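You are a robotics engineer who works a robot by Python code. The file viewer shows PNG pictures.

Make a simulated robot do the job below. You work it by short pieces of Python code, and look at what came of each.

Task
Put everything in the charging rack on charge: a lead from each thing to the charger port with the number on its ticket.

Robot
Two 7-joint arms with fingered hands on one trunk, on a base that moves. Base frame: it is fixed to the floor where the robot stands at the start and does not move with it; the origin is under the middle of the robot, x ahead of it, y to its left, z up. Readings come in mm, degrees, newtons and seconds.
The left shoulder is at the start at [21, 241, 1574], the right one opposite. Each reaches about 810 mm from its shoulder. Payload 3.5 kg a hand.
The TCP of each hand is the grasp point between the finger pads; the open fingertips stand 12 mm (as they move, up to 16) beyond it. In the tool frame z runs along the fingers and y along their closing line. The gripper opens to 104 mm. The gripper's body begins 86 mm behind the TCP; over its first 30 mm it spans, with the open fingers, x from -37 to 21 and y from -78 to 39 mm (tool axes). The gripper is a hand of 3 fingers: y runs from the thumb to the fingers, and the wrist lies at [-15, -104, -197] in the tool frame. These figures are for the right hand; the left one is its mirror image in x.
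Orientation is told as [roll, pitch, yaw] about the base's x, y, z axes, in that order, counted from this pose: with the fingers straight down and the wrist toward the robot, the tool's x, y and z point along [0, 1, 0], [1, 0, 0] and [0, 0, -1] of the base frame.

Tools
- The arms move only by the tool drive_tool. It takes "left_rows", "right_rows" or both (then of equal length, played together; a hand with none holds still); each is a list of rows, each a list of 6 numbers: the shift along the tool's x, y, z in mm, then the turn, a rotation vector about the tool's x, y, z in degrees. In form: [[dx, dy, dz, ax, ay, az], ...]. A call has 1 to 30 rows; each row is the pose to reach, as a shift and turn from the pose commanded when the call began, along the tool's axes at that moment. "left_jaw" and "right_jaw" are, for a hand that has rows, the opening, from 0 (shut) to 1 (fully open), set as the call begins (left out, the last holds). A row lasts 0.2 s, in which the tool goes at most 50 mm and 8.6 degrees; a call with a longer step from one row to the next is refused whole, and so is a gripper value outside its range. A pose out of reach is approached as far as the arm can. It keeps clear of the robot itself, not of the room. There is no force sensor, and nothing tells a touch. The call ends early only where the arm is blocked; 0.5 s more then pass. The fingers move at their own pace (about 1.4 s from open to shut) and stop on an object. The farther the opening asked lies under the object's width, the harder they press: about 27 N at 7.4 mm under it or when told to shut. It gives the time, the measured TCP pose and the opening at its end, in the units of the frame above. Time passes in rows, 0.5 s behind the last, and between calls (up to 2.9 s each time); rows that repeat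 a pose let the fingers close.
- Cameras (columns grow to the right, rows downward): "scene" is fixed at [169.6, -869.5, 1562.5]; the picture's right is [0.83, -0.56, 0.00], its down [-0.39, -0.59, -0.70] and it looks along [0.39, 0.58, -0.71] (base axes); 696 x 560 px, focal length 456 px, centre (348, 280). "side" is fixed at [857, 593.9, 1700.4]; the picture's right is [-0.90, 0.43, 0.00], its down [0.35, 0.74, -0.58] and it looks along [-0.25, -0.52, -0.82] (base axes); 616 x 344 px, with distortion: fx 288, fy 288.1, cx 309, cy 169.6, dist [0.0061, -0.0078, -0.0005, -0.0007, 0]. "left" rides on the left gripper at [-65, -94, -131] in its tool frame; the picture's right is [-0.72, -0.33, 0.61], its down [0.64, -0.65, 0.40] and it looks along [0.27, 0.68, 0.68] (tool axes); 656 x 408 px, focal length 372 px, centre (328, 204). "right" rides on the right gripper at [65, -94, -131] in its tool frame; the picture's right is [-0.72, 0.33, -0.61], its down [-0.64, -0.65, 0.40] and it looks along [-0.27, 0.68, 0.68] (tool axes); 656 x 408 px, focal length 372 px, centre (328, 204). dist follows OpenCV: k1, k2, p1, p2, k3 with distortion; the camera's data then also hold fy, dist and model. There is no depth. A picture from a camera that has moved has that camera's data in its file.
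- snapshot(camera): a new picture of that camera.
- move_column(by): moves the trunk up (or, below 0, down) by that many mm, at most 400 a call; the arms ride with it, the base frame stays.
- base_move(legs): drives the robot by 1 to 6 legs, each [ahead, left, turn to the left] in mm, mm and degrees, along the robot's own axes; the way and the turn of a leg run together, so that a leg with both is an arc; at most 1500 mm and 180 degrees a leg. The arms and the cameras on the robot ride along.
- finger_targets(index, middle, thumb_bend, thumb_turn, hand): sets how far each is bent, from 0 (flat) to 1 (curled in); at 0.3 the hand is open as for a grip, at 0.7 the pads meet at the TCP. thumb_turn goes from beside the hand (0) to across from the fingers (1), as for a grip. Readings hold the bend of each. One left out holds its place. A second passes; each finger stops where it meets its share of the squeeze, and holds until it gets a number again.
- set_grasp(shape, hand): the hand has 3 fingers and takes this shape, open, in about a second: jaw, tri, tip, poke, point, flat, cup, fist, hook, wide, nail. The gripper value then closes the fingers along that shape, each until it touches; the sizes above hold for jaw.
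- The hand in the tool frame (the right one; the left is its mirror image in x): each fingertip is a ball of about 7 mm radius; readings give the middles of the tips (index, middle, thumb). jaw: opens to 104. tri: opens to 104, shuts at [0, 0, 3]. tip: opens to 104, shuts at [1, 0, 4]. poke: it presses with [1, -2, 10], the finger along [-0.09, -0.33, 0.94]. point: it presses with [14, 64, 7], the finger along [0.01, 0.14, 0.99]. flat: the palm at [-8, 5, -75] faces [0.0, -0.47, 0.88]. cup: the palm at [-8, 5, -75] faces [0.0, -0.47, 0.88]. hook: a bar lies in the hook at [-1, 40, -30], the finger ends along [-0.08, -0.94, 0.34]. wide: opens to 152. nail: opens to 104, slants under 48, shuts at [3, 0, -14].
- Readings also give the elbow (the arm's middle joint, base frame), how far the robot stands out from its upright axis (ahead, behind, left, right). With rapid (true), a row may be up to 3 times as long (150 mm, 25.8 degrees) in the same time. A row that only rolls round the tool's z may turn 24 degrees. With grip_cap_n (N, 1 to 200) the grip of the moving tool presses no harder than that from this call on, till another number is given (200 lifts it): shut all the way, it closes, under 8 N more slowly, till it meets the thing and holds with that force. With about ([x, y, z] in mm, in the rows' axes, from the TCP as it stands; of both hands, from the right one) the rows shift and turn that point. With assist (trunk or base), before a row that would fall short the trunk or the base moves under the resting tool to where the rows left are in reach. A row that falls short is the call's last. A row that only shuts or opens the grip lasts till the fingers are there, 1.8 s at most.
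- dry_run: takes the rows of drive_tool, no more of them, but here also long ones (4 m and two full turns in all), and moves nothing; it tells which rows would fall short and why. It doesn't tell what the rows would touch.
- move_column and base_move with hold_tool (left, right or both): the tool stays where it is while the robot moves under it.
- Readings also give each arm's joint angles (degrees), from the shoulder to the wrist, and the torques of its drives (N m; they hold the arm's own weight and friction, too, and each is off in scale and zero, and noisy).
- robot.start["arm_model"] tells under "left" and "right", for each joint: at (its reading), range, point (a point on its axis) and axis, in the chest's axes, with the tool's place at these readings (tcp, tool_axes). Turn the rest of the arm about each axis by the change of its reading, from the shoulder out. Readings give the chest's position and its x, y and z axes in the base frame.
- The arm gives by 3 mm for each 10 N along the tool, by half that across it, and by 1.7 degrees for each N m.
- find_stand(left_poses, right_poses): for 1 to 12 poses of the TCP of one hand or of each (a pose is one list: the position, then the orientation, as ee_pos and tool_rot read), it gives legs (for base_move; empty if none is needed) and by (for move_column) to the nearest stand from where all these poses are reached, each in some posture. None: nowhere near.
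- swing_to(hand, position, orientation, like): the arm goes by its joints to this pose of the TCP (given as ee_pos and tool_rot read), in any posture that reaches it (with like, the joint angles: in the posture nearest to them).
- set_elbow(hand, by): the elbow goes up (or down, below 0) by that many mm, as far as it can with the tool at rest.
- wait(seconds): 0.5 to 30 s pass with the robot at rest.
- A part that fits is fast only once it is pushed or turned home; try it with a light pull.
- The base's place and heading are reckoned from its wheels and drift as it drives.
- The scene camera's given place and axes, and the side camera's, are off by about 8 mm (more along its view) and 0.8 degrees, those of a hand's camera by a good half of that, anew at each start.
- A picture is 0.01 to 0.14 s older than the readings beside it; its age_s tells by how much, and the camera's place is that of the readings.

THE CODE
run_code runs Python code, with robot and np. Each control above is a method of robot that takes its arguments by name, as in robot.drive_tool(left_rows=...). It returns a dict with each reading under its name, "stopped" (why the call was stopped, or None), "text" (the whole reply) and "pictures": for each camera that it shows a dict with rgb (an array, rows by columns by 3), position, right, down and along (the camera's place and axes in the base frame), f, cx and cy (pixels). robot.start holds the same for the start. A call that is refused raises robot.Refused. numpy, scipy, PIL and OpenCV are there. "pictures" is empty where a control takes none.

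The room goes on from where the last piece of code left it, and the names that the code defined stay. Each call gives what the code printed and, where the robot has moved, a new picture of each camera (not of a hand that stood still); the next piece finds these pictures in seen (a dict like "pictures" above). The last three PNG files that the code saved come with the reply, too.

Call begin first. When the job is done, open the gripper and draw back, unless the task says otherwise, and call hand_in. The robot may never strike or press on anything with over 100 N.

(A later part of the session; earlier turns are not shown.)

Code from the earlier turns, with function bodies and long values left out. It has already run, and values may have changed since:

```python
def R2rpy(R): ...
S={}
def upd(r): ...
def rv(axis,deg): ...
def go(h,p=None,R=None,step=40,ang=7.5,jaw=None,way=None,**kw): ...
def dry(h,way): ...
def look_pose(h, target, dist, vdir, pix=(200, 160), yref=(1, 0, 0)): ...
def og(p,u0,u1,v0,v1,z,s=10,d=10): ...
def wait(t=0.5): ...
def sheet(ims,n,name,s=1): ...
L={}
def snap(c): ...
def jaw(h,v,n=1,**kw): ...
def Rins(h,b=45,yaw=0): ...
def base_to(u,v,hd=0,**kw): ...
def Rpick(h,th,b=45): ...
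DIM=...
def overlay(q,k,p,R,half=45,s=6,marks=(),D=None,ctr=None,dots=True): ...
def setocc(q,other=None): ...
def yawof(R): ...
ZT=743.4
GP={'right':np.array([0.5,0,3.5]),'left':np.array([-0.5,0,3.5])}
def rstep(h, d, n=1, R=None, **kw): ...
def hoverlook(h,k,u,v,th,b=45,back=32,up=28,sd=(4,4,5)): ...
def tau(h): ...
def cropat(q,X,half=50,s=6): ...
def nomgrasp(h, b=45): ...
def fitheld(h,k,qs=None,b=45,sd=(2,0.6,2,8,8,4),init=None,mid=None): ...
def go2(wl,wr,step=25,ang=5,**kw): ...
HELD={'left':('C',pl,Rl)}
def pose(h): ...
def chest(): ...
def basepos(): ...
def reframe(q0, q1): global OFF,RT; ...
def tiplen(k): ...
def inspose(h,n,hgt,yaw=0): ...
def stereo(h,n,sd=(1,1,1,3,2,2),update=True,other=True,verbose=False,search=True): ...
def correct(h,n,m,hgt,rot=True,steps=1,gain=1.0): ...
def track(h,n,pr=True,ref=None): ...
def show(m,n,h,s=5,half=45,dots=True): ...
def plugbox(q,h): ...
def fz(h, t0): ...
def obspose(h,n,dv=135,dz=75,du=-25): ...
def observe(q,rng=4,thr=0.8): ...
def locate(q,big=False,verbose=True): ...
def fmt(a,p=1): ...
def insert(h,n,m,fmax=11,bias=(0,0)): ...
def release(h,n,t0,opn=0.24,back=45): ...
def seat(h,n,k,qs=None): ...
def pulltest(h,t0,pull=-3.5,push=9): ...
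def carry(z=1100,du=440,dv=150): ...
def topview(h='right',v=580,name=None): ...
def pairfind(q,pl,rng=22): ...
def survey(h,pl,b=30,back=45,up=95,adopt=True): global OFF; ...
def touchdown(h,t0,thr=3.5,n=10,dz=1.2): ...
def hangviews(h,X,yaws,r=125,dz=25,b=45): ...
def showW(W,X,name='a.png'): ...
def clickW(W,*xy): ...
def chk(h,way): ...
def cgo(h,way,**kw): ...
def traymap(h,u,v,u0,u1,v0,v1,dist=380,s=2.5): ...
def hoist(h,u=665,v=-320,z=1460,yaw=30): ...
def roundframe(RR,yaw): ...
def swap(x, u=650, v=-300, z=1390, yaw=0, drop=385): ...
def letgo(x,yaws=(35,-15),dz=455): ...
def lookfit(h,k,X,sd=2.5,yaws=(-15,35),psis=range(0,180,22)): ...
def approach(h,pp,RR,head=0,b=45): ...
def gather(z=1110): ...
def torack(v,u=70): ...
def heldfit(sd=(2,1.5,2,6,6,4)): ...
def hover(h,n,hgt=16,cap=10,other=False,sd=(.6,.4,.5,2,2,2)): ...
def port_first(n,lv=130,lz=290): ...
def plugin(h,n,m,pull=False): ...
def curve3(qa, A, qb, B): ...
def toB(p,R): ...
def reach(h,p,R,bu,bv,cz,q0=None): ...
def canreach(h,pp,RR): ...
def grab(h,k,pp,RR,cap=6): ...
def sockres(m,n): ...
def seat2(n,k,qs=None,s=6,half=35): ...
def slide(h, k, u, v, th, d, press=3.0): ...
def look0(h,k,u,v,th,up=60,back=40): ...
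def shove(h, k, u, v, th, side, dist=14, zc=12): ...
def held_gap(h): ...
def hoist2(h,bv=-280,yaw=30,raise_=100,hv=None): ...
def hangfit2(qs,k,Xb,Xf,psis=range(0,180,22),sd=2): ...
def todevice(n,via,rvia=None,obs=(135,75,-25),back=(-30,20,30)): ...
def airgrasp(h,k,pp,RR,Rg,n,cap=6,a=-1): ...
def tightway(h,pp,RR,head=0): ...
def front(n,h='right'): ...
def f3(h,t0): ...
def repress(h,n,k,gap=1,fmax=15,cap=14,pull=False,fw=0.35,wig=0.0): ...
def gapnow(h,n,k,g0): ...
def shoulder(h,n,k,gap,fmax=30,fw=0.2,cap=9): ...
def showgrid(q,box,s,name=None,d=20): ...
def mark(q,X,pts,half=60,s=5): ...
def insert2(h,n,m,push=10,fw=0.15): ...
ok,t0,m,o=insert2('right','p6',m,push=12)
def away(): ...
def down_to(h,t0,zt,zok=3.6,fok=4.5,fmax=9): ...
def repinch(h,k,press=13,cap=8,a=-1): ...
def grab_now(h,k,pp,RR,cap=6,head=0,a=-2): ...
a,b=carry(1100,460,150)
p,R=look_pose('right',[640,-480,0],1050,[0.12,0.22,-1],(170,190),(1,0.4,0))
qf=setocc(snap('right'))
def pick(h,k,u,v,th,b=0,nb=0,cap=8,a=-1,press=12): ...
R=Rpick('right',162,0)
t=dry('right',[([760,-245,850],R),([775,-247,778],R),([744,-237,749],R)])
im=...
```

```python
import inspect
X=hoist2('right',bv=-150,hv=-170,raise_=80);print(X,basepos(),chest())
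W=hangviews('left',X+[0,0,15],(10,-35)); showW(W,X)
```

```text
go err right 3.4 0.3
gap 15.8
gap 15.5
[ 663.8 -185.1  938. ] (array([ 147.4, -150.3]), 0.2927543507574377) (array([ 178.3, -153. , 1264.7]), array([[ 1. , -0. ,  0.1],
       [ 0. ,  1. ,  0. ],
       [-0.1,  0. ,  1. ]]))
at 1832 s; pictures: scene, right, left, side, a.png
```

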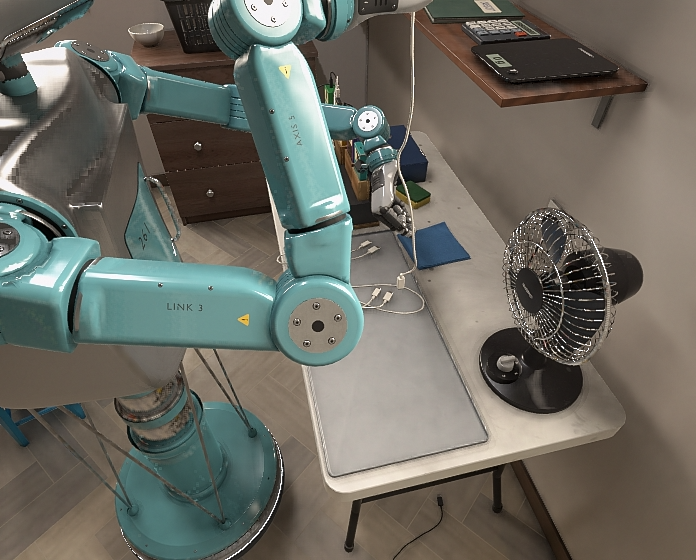

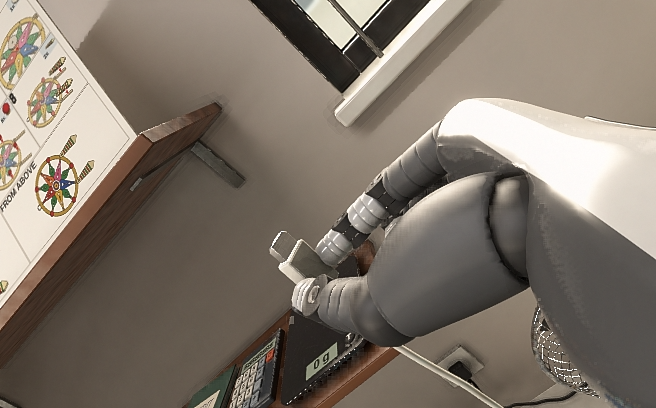

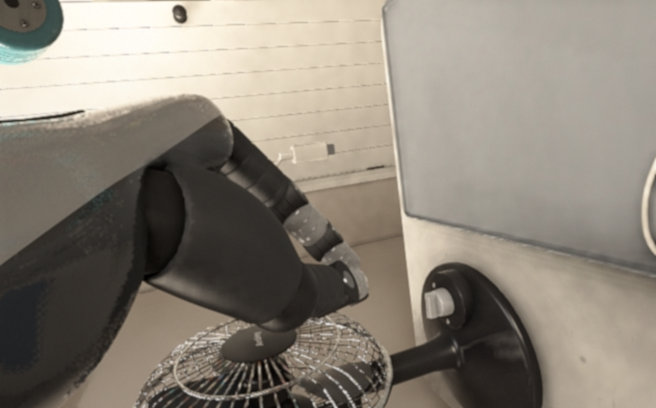

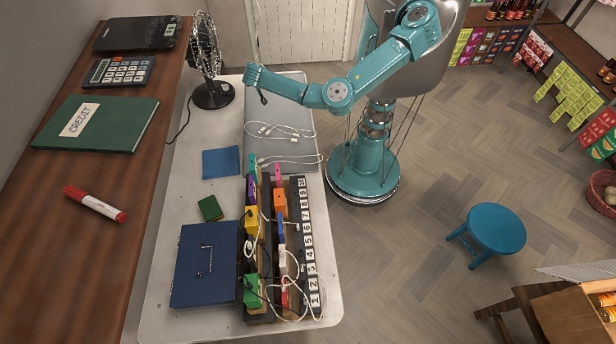

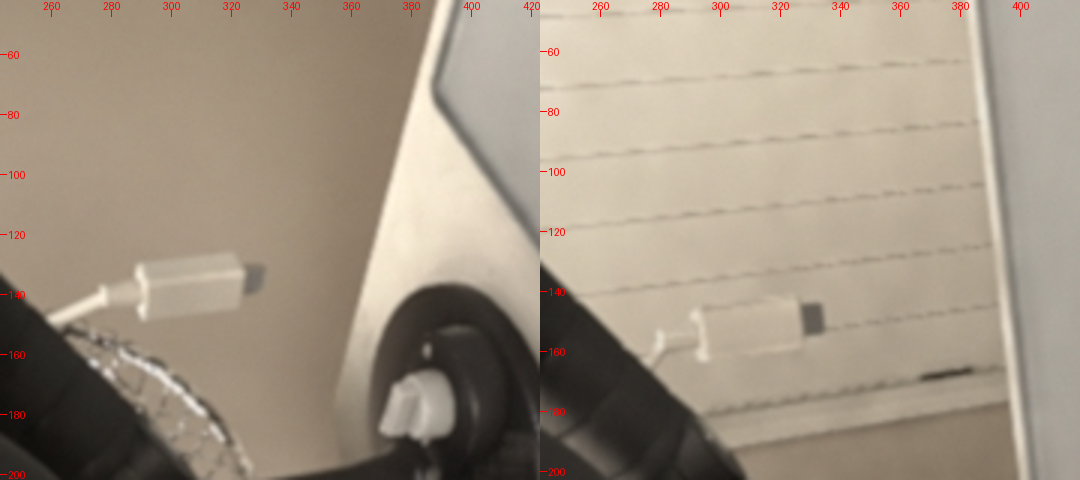

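```python
Xb,e1=clickW(W,(141,293),(698,335)); Xf,e2=clickW(W,(243,280),(801,321));print(Xb,Xf,e1,e2,np.linalg.norm(Xb-Xf))
pp,RR=hangfit2(W,'C',Xb,Xf)
sheet([overlay(q,'C',pp,RR,35,6) for q in W],2,'a.png')
way,Rg,n_,Pg=tightway('left',pp,RR,0);print(R2rpy(Rg),Pg);print(dry('left',way+[(Pg,Rg)]))
```

```text
[ 682.3 -192.4  966.8] [ 682.3 -192.8  940.5] [0.1, 0.1] [0.0, 0.0] 26.268597816210534
hang [ 682.8 -193.3  954.4] axis [-0.02, 0.01, -1.0] psi 177.4 [(176, 2.83), (0, 2.83), (22, 2.78), (154, 2.77)] 0.27 [0.1 0.1 0.2 1.9 0.9 0.7]
[45.7  1.3 -2.6] [ 682.7 -195.4  957.2]
left hand would fall short: row 2, 3, 4 (row 2: joint 2 at its end (1 is at the shoulder); short by 34.0 mm and 16.0 degrees; the last pose is in reach with the trunk moved by -100.0 mm; with assist the robot looks for a place from which the rows are in reach)
left fingertips at the last pose, as now bent (base frame): [[526.0, -449.0, 954.0], [505.0, -478.0, 1004.0], [516.0, -444.0, 956.0]]
at 1832 s; pictures: scene, side, a.png
```

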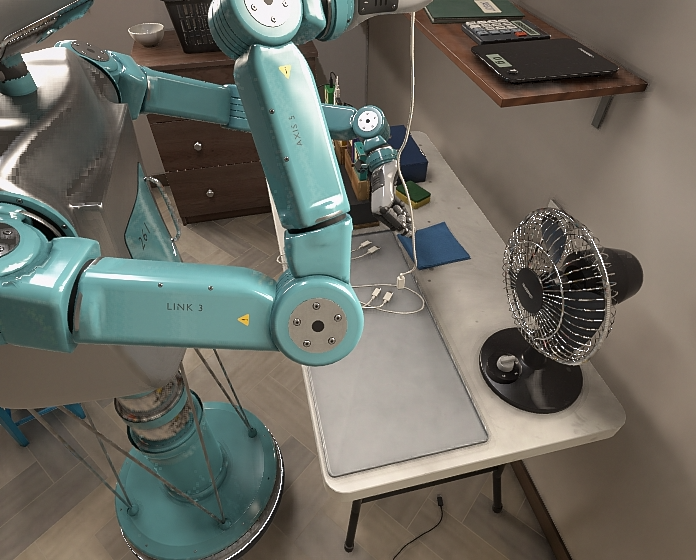

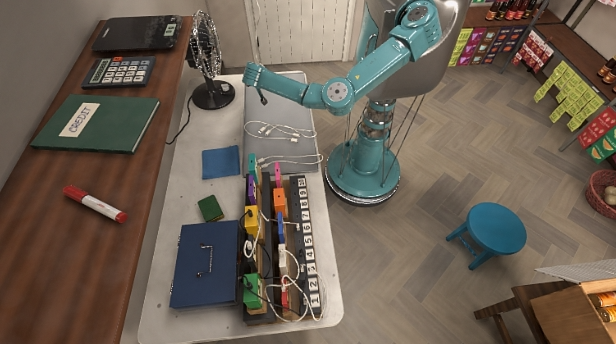

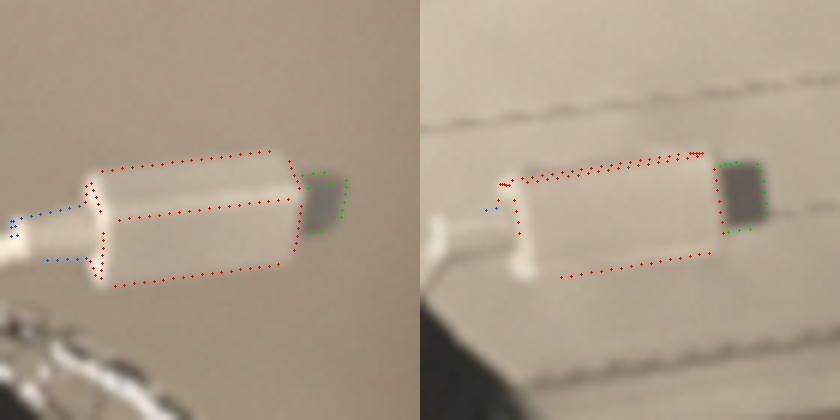

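```python
way,Rg,n_,Pg=tightway('left',pp,RR,-90);print(R2rpy(Rg),Pg,n_);print(dry('left',way+[(Pg,Rg)]))
```

```text
[ 44.3  -1.3 177.4] [ 682.9 -191.2  957.3] [-0. -1. -0.]
left hand would fall short: row 2, 3, 4 (row 2: the arm is stretched; short by 33.0 mm and 27.0 degrees; the last pose is in reach with the trunk moved by -150.0 mm; with assist the robot looks for a place from which the rows are in reach)
left fingertips at the last pose, as now bent (base frame): [[522.0, -444.0, 954.0], [543.0, -417.0, 1004.0], [531.0, -450.0, 956.0]]
at 1832 s; pictures: scene, side
```

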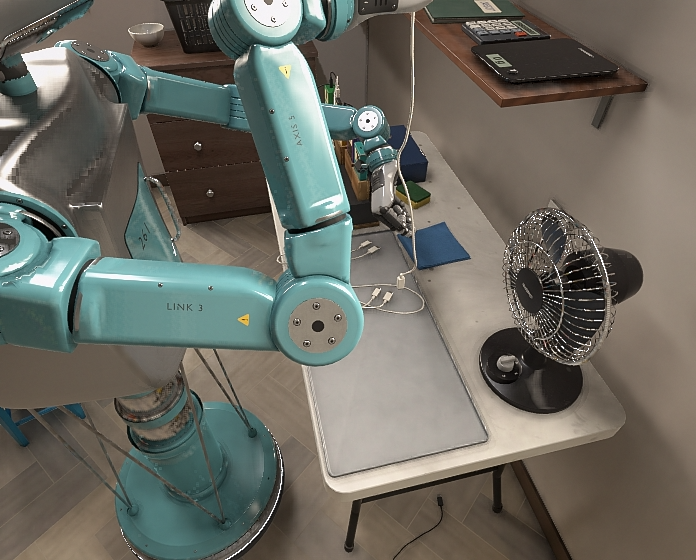

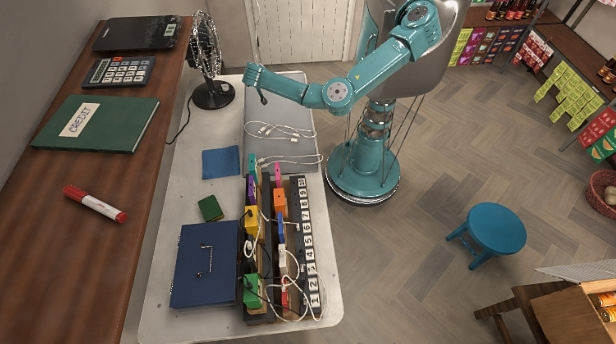

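```python
print(pose('right')[0],pose('left')[0])
for d in [(0,60,0),(-30,60,0),(-30,60,40),(-40,100,40),(-40,100,0),(0,0,60),(-40,40,60)]:
    for dy in (0,12):
        RR2=rv([0,0,1],dy)@RR
        way,Rg,n_,Pg=tightway('left',pp+d,RR2,-90);t=dry('left',way+[(Pg,Rg)]);print(d,dy,t[:130].replace('\n',' '))
for d in [(-30,60,40),(-40,100,40),(-40,100,0),(-40,40,60)]:
    p_,R_=pose('right');print(d,dry('right',[(p_+d,R_)])[:100])
```

```text
[ 663.8 -185.1 1460.9] [735.1 -81.3 977.6]
(0, 60, 0) 0 left hand would fall short: row 2, 3, 4 (row 2: the arm is stretched; short by 29.0 mm and 29.0 degrees; the last pose is in reach
(0, 60, 0) 12 left hand would fall short: row 2, 4 (row 2: joint 7 at its end (1 is at the shoulder); short by 17.0 mm and 11.0 degrees; the las
(-30, 60, 0) 0 left hand would fall short: row 2, 3, 4 (row 2: joint 7 at its end (1 is at the shoulder); short by 24.0 mm and 19.0 degrees; the 
(-30, 60, 0) 12 every row is in reach left fingertips at the last pose, as now bent (base frame): [[519.0, -378.0, 954.0], [534.0, -346.0, 1004.0]
(-30, 60, 40) 0 left hand would fall short: row 2, 3, 4 (row 2: joint 7 at its end (1 is at the shoulder); short by 18.0 mm and 14.0 degrees; the 
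(-30, 60, 40) 12 every row is in reach left fingertips at the last pose, as now bent (base frame): [[519.0, -377.0, 994.0], [534.0, -346.0, 1044.0]
(-40, 100, 40) 0 left hand would fall short: row 2 (row 2: joint 6, 7 at its end (1 is at the shoulder); short by 19.0 mm and 11.0 degrees; another
(-40, 100, 40) 12 every row is in reach left fingertips at the last pose, as now bent (base frame): [[526.0, -337.0, 993.0], [542.0, -306.0, 1044.0]
(-40, 100, 0) 0 left hand would fall short: row 2, 3, 4 (row 2: joint 7 at its end (1 is at the shoulder); short by 32.0 mm and 18.0 degrees; the 
(-40, 100, 0) 12 every row is in reach left fingertips at the last pose, as now bent (base frame): [[526.0, -337.0, 953.0], [542.0, -306.0, 1004.0]
(0, 0, 60) 0 left hand would fall short: row 2, 3, 4 (row 2: the arm is stretched; short by 31.0 mm and 24.0 degrees; the last pose is in reach
(0, 0, 60) 12 left hand would fall short: row 2, 4 (row 2: the arm is stretched; short by 6.0 mm and 4.0 degrees; the last pose is in reach with
(-40, 40, 60) 0 left hand would fall short: row 2 (row 2: joint 6, 7 at its end (1 is at the shoulder); short by 3.0 mm and 4.0 degrees; another p
(-40, 40, 60) 12 every row is in reach left fingertips at the last pose, as now bent (base frame): [[501.0, -391.0, 1014.0], [517.0, -360.0, 1064.0
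(-30, 60, 40) every row is in reach
right fingertips at the last pose, as now bent (base frame): [[517.0, -372.0, 
(-40, 100, 40) every row is in reach
right fingertips at the last pose, as now bent (base frame): [[525.0, -331.0, 
(-40, 100, 0) every row is in reach
right fingertips at the last pose, as now bent (base frame): [[525.0, -331.0, 
(-40, 40, 60) every row is in reach
right fingertips at the last pose, as now bent (base frame): [[500.0, -386.0,
at 1832 s; pictures: scene, side
```

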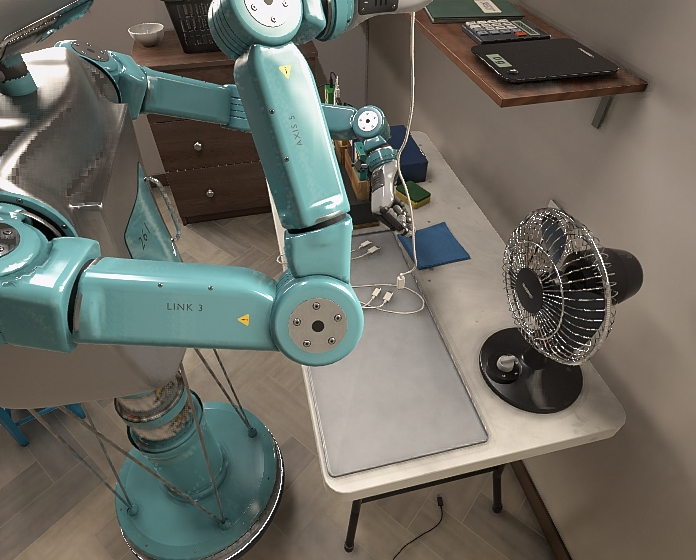

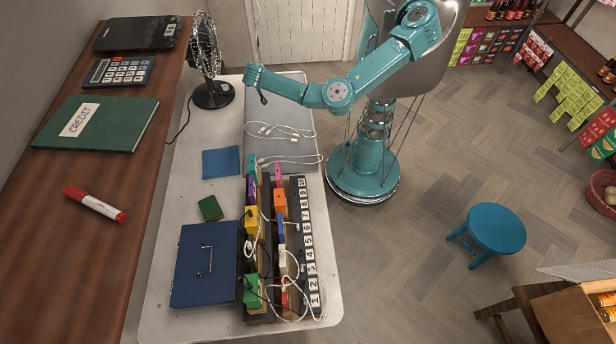

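```python
d=np.array([-35,45,50.]);pl_,Rl_=pose('left');pr_,Rr_=pose('right')
go2([(pl_+d,Rl_)],[(pr_+d,Rr_)],step=8);wait(3)
X=pp+d;W=hangviews('left',X,(-40,-10,10));W=[W[0],W[2]];showW(W,X)
print(pose('right')[0],held_gap('right'))
```

```text
go err left 4.1 0.2
go err left 4.5 0.2
[ 628.2 -142.2 1509.6] 16.0
at 1845 s; pictures: scene, right, left, side, a.png
```

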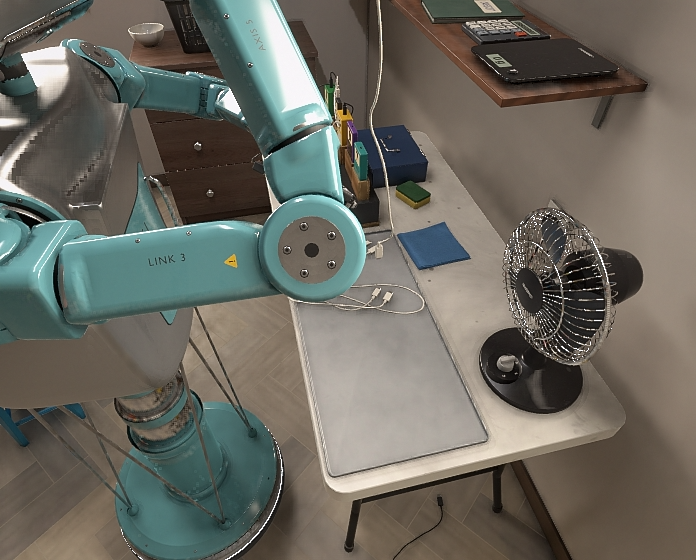

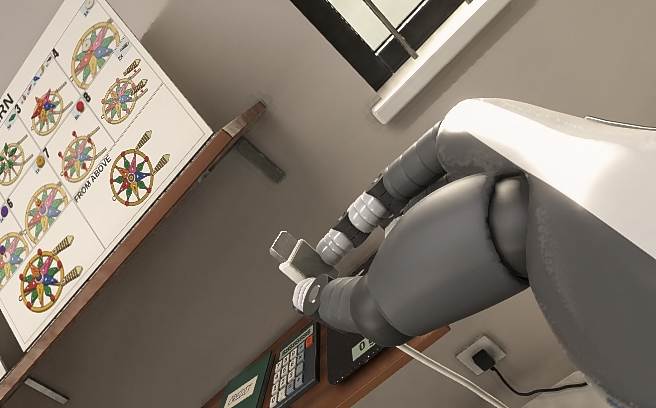

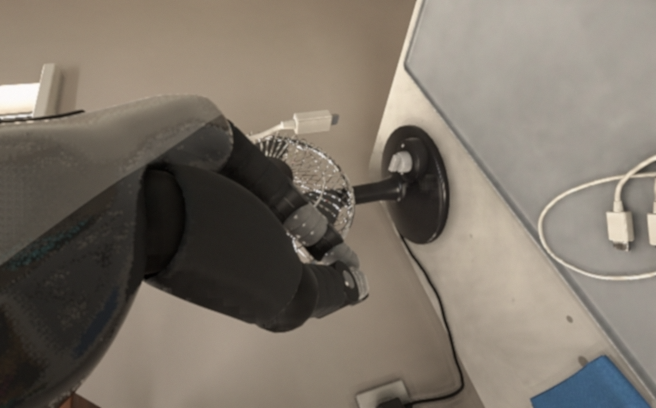

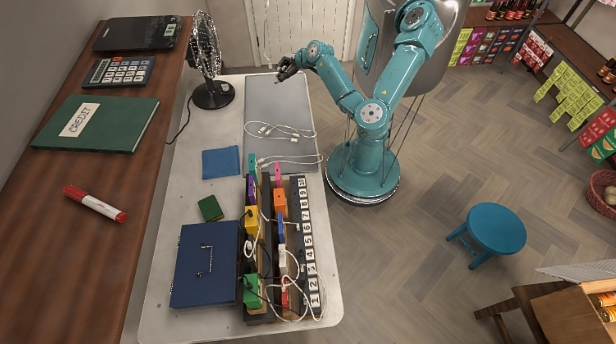

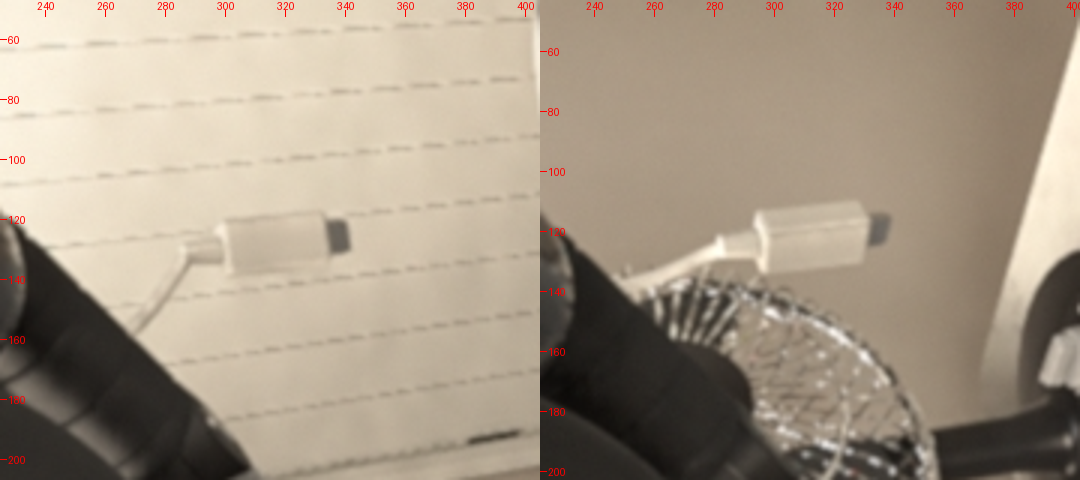

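```python
Xb,e1=clickW(W,(222,250),(760,243)); Xf,e2=clickW(W,(326,238),(866,231));print(Xb,Xf,e1,e2,np.linalg.norm(Xb-Xf))
pp,RR=hangfit2(W,'C',Xb,Xf,psis=(155,177,20))
sheet([overlay(q,'C',pp,RR,35,6) for q in W],2,'a.png')
for dy in (0,4,8,12):
    way,Rg,n_,Pg=tightway('left',pp,rv([0,0,1],dy)@RR,-90);print(dy,R2rpy(Rg),dry('left',way+[(Pg,Rg)])[:150])
```

```text
[ 647.9 -149.5 1016.3] [ 647.9 -149.6  990.5] [0.1, 0.1] [0.0, 0.0] 25.764042068807665
hang [ 647.9 -149.5 1004.2] axis [0.01, -0.04, -1.0] psi 9.2 [(20, 3.01), (177, 2.95), (155, 2.86)] 0.25 [0.1 0.1 0.1 2.3 0.7 0.4]
0 [  47.3    0.2 -170.8] every row is in reach
left fingertips at the last pose, as now bent (base frame): [[505.0, -391.0, 1004.0], [520.0, -357.0, 1053.0], [515.0, -394.0, 1
4 [  47.3    0.2 -166.8] every row is in reach
left fingertips at the last pose, as now bent (base frame): [[505.0, -391.0, 1004.0], [517.0, -356.0, 1053.0], [515.0, -394.0, 1
8 [  47.3    0.2 -162.8] every row is in reach
left fingertips at the last pose, as now bent (base frame): [[504.0, -391.0, 1004.0], [515.0, -356.0, 1053.0], [515.0, -393.0, 1
12 [  47.3    0.2 -158.8] every row is in reach
left fingertips at the last pose, as now bent (base frame): [[504.0, -391.0, 1004.0], [512.0, -355.0, 1052.0], [515.0, -393.0, 1
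at 1845 s; pictures: scene, side, a.png
```

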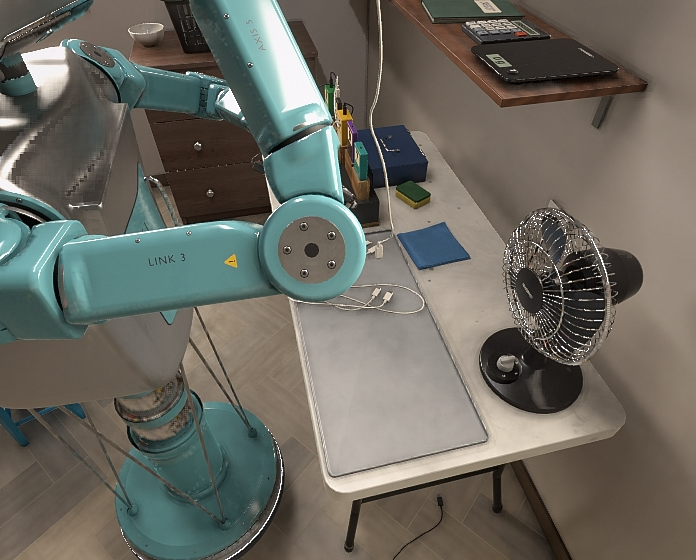

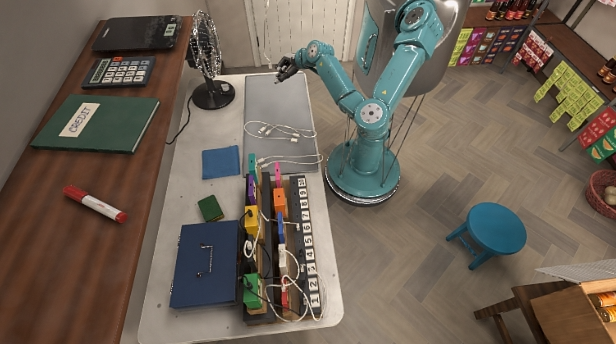

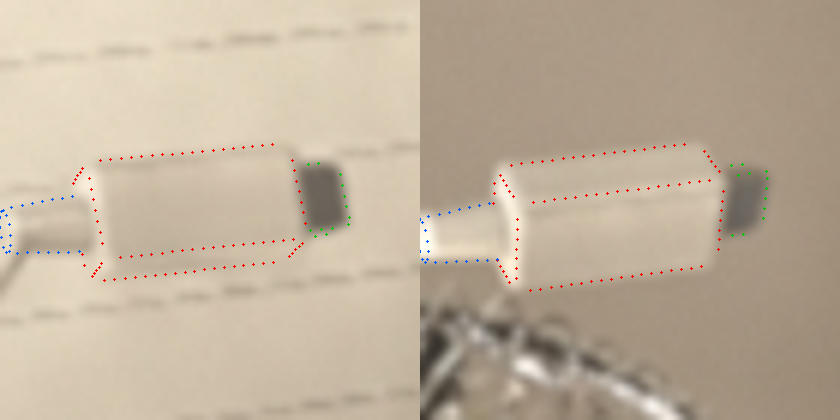

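```python
o=grab_now('left','C',pp,RR,7,head=-90,a=-2);sheet(o,2,'a.png')
```

```text
go err left 3.5 0.2
moved [1.1 1.6 0.6] off [-0.1 1.0 0.3] 3.19 0.4
gap 14.0 [[-0.8, 11.3, 3.3], [7.6, -2.4, -58.2], [0.0, -13.3, 2.8]]
at 1861 s; pictures: scene, left, side, a.png
```

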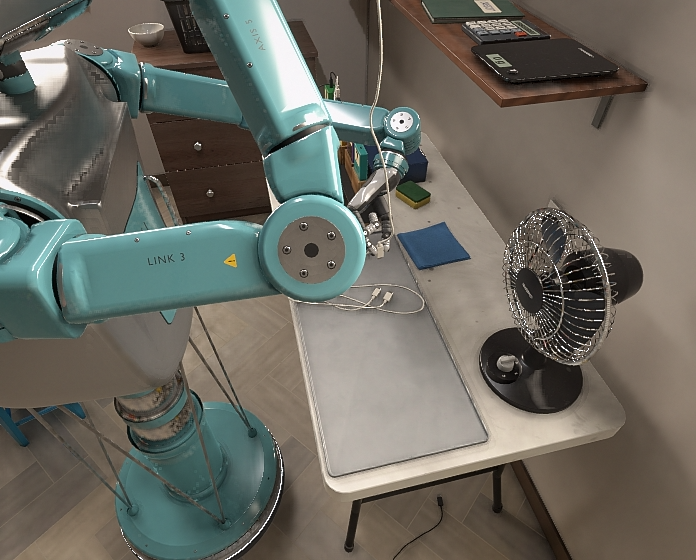

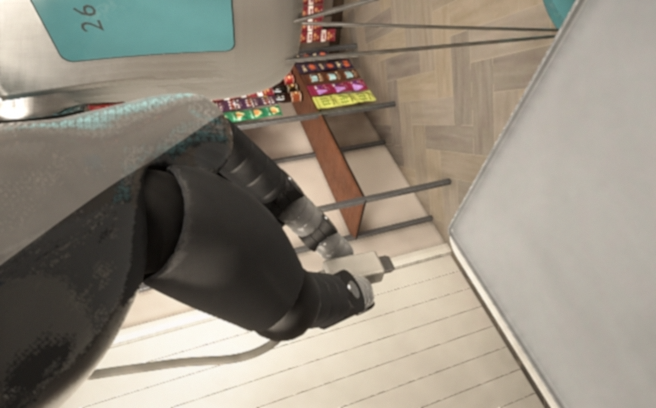

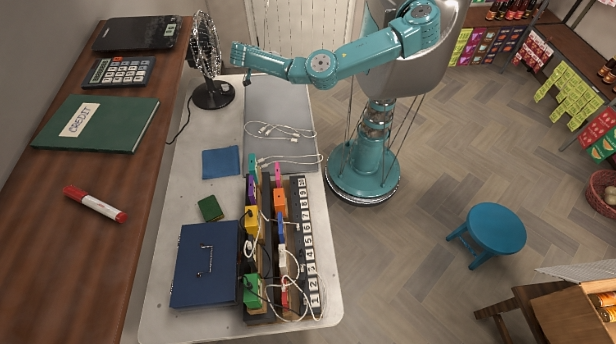

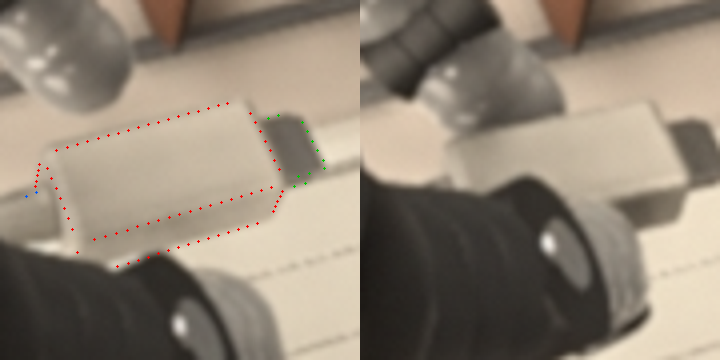

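```python
print(DIM, GP)
wait(1);print(held_gap('left'))
q=setocc(snap('left'));k,pl,Rl=HELD['left'];pl2,Rl2,oo=fitheld('left','C',[q],sd=(2,1.5,2.5,15,6,4),init=(pl,Rl));sheet(oo,len(oo),'a.png')
```

```text
{'A': {'hl': 12.7, 'hw': 7.9, 'hn': 4.5, 'tl': 9.2, 'tw': 5.9, 'tn': 2.2}, 'C': {'hl': 12.7, 'hw': 6, 'hn': 4.5, 'tl': 7, 'tw': 4.1, 'tn': 1.25}, 'R': {'hl': 12.9, 'hw': 5.9, 'hn': 5.9, 'tl': 8.9, 'tw': 2.65, 'tn': 2.65}} {'right': array([0.5, 0. , 3.5]), 'left': array([-0.5,  0. ,  3.5])}
14.0
held left offs(a,w,n) [ 2.2  1.3 -1. ] rot [ 4.7 -2.5 -0.2] 4.07 0.38 63 [0.4 0.7 1.  2.1 1.1 0.9]
at 1862 s; pictures: scene, side, a.png
```

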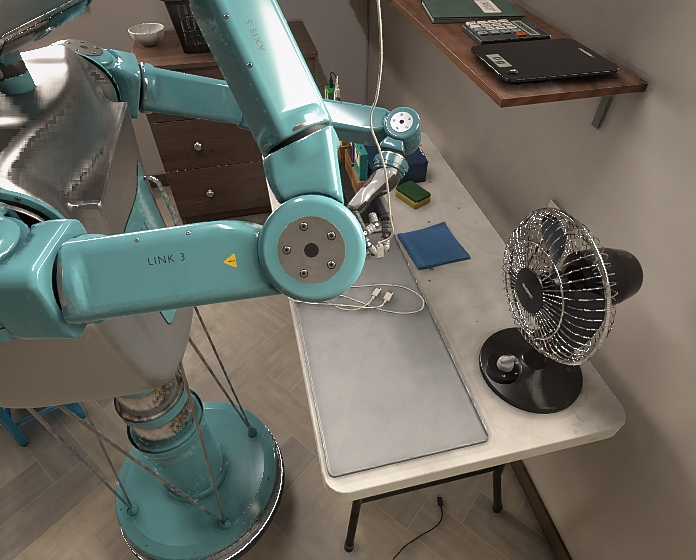

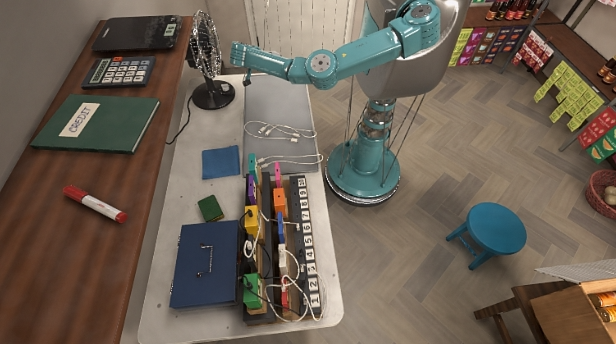

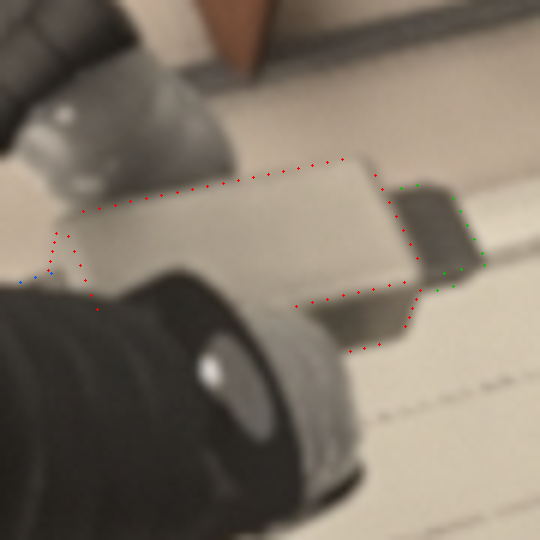

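```python
HELD['left']=('C',pl2,Rl2)
swap('right',u=665,v=-150,yaw=0);print(held_gap('left'),held_gap('right'))
if held_gap('left')>10.5:
    W,X=letgo('right',dz=435)
print(held_gap('left'))
```

```text
6.5 0.0
12.3 4.6
go err right 4.0 0.2
12.3
at 1888 s; pictures: scene, right, left, side, a.png
```

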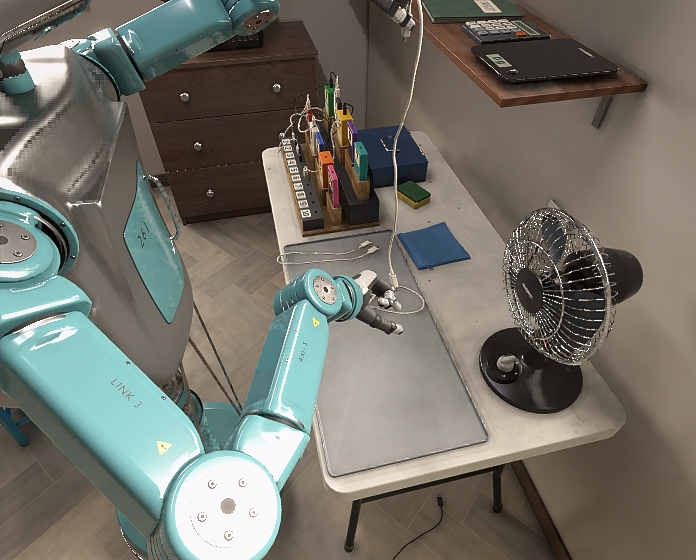

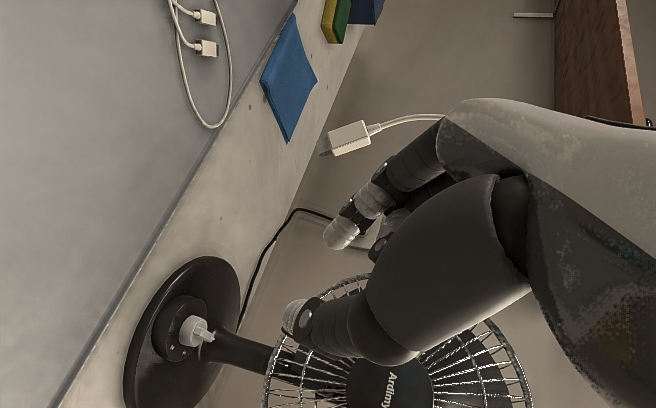

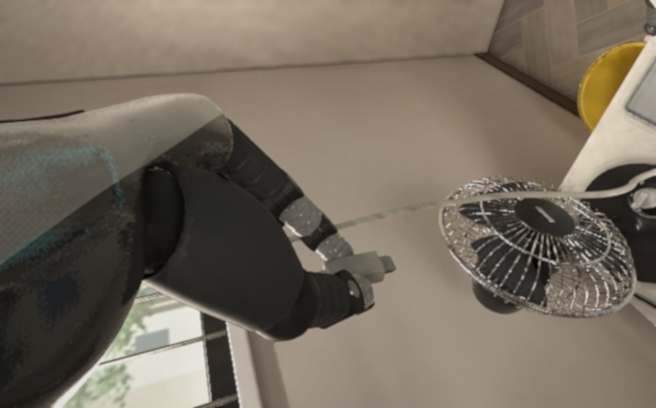

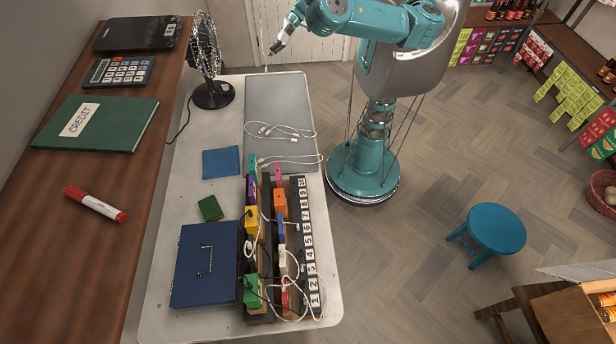

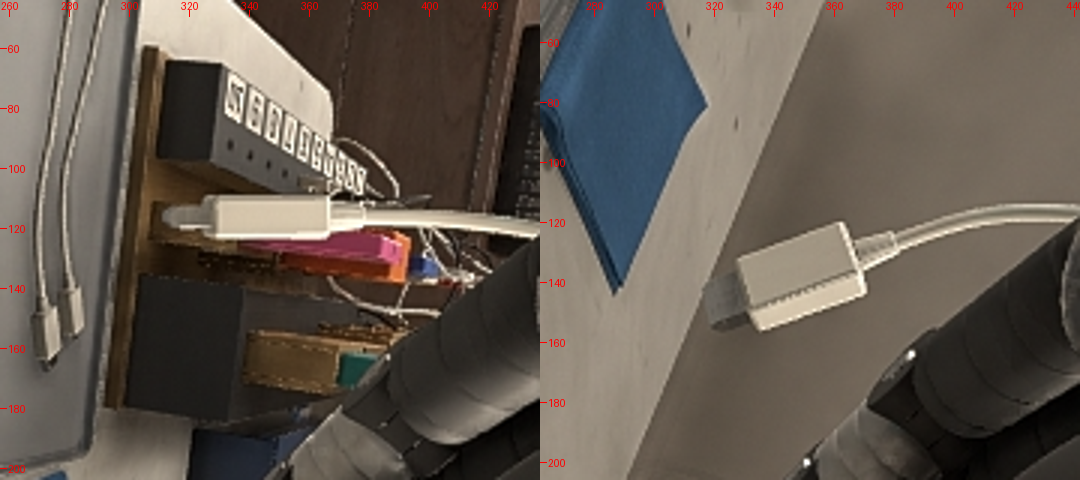

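```python
Xb,e1=clickW(W,(329,217),(855,259)); Xf,e2=clickW(W,(208,218),(747,293));print(Xb,Xf,e1,e2,np.linalg.norm(Xb-Xf))
pp,RR=hangfit2(W,'A',Xb,Xf)
sheet([overlay(q,'A',pp,RR,35,6) for q in W],2,'a.png')
way,Rg,n_,Pg=tightway('right',pp,RR,0);print(R2rpy(Rg),n_,dry('right',way+[(Pg,Rg)])[:150])
```

```text
[ 668.2 -181.3  968.9] [ 672.1 -191.7  945.3] [1.0, 1.0] [0.0, 0.0] 26.092006409942876
hang [ 670.2 -186.6  956.8] axis [0.13, -0.47, -0.87] psi 94.8 [(88, 5.19), (110, 5.17), (132, 4.97), (66, 4.96)] 0.28 [0.1 0.1 0.1 0.5 0.2 0.5]
[-50.3  29.1  94.8] [1.  0.1 0.1] every row is in reach
right fingertips at the last pose, as now bent (base frame): [[522.0, -416.0, 945.0], [489.0, -409.0, 993.0], [507.0, -456.0, 96
at 1888 s; pictures: scene, side, a.png
```

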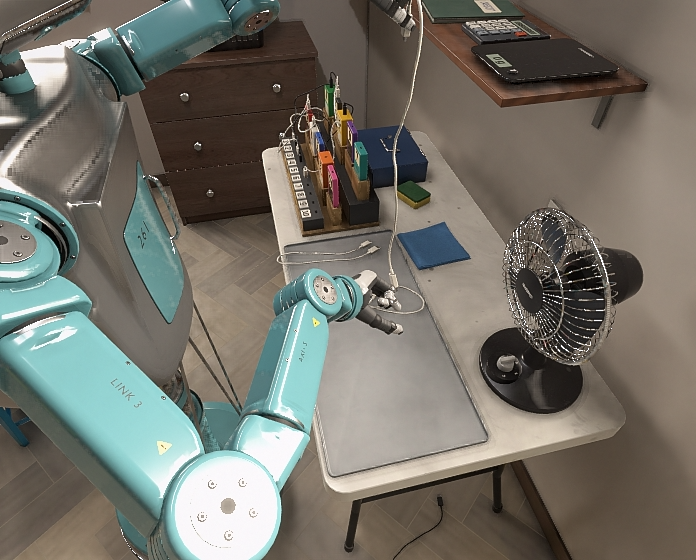

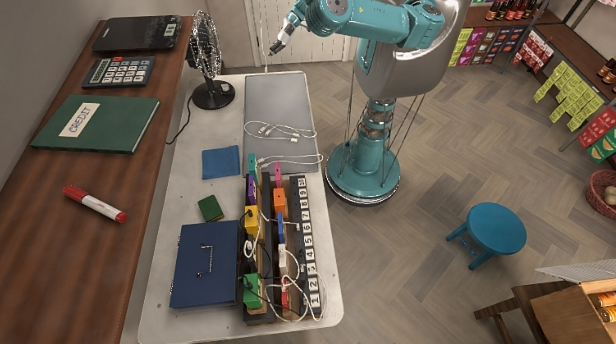

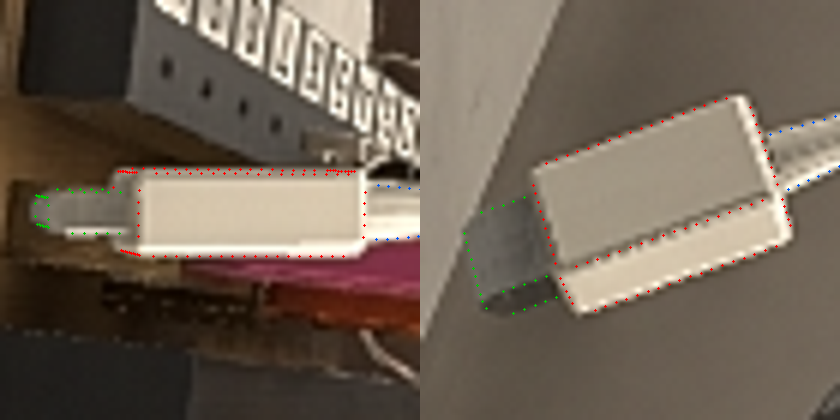

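```python
o=grab_now('right','A',pp,RR,7,head=0,a=-3);sheet(o,2,'a.png');print(held_gap('left'))
```

```text
moved [-0.3 0.7 -0.2] off [0.3 0.6 -2.0] 3.76 0.34
gap 15.4 [[1.1, 10.5, 3.1], [-8.3, -1.9, -58.3], [-0.2, -15.5, 2.9]]
12.3
at 1898 s; pictures: scene, right, side, a.png
```

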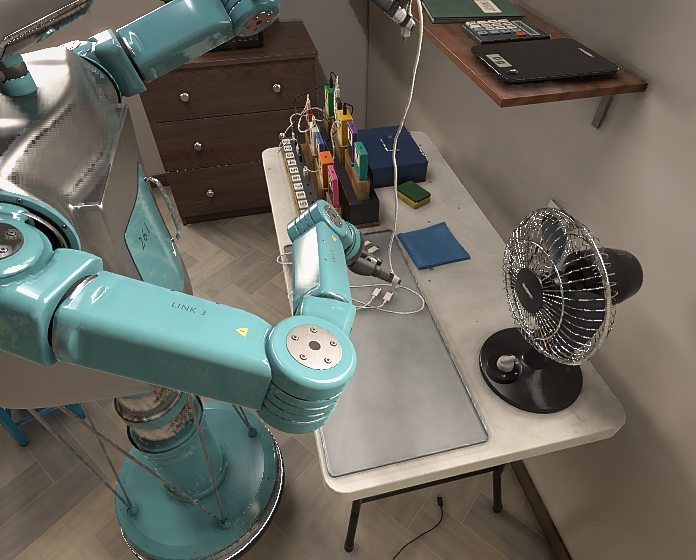

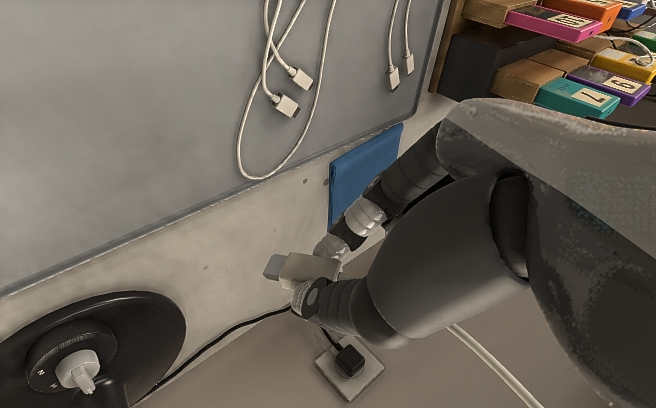

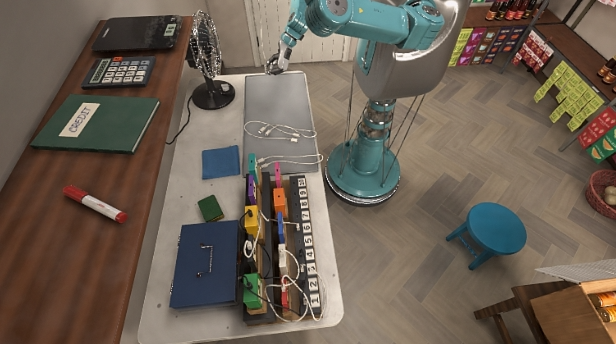

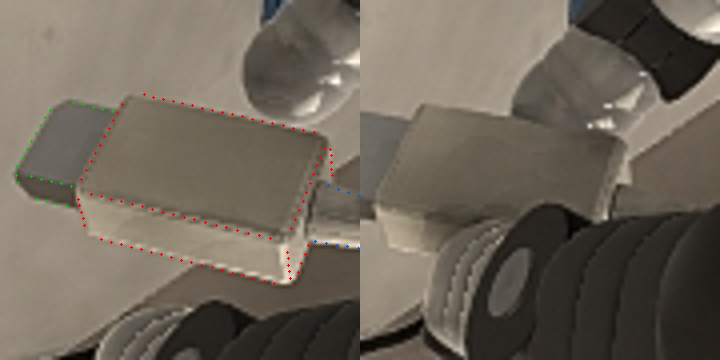

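```python
gather();print(held_gap('left'),held_gap('right'));torack(430);o=heldfit(sd=(2,1.5,2.5,10,6,4));sheet(o,4,'a.png');print(basepos(),L['p7'] if 'p7' in L else L.keys(),L['teal'])
```

```text
12.3 15.0
loc left [-3.3  6.6  0.4] yaw 0.43 14 bad [] sd [0.39, 0.29, 0.28]
held left offs(a,w,n) [3.2 0.5 0.8] rot [-0.7  2.8  2.1] 3.15 0.32 118 [0.1 0.1 0.1 1.9 0.7 0.7]
held right offs(a,w,n) [ 3.7 -2.   0.9] rot [ 0.5 -0.5 -1.3] 3.23 0.33 144 [0.1 0.1 0.1 1.3 0.6 0.6]
(array([ 63.5, 433.3]), 0.9258778355944699) [587.  412.4 790.3] [720.2 291.5 963.4]
at 1907 s; pictures: scene, right, left, side, a.png
```

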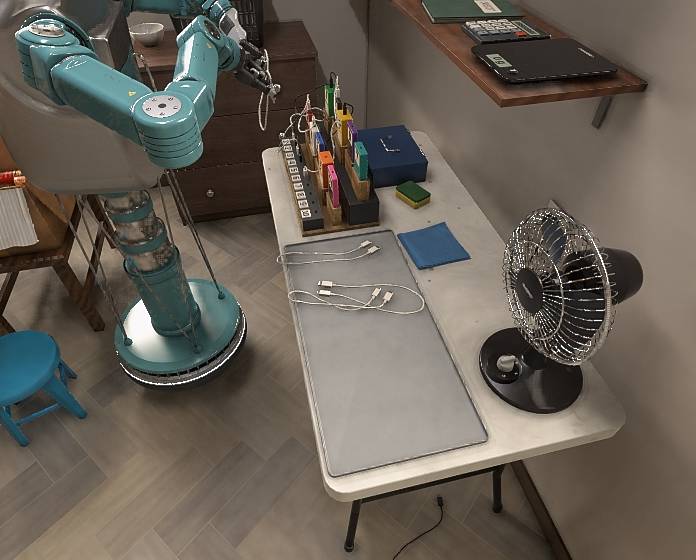

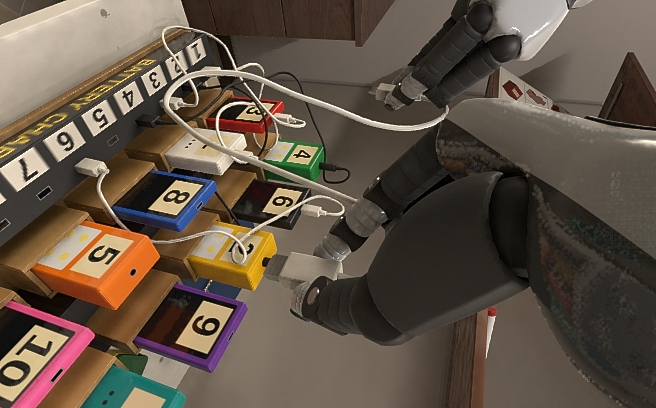

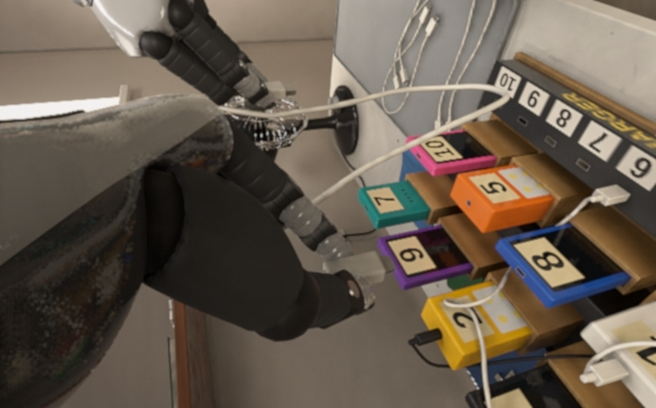

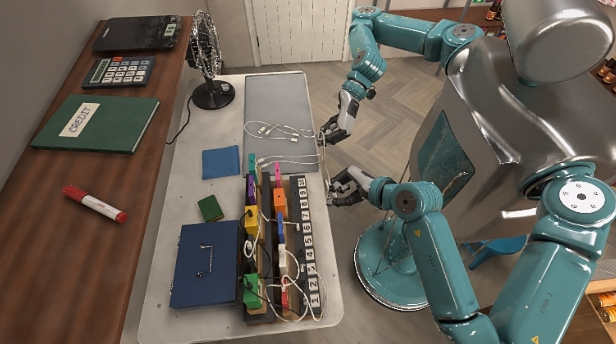

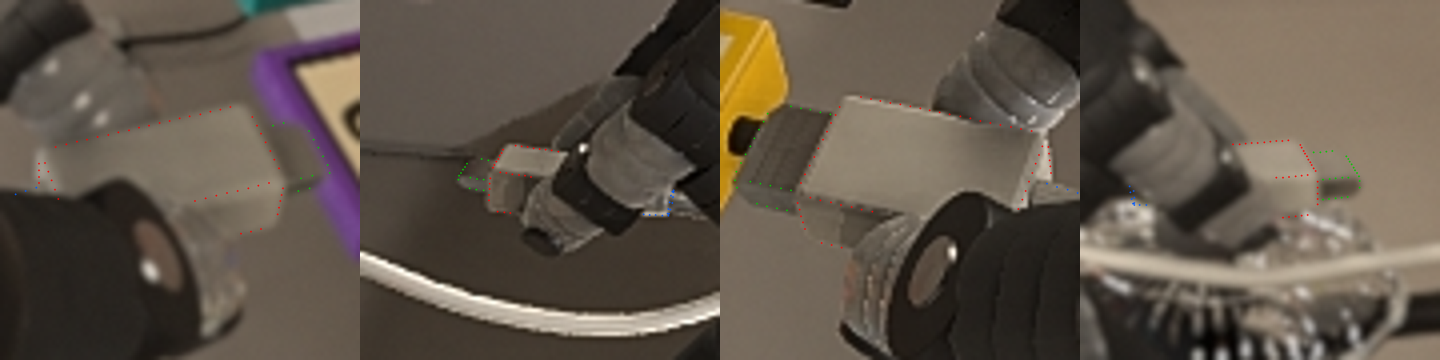

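```python
port_first('p7',lv=140,lz=275);m=hover('right','p7',cap=13);print(m['e'],m['rot']);sheet([show(m,'p7','right',4)],1,'a.png');print(held_gap('left'),held_gap('right'))
```

```text
tip [ 1.75 -1.12 16.01] rot [-3.7  0.  -1.7] slip [-0.3 -0.1 -0.2  1.6  0.2 -3.6] rms 0.36 82
Traceback (most recent call last):
  File "code221", line 1, in <module>
    port_first('p7',lv=140,lz=275);m=hover('right','p7',cap=13);print(m['e'],m['rot']);sheet([show(m,'p7','right',4)],1,'a.png');print(held_gap('left'),held_gap('right'))
                                                                             ~^^^^^^^
KeyError: 'rot'
at 1914 s; pictures: scene, right, left, side
```

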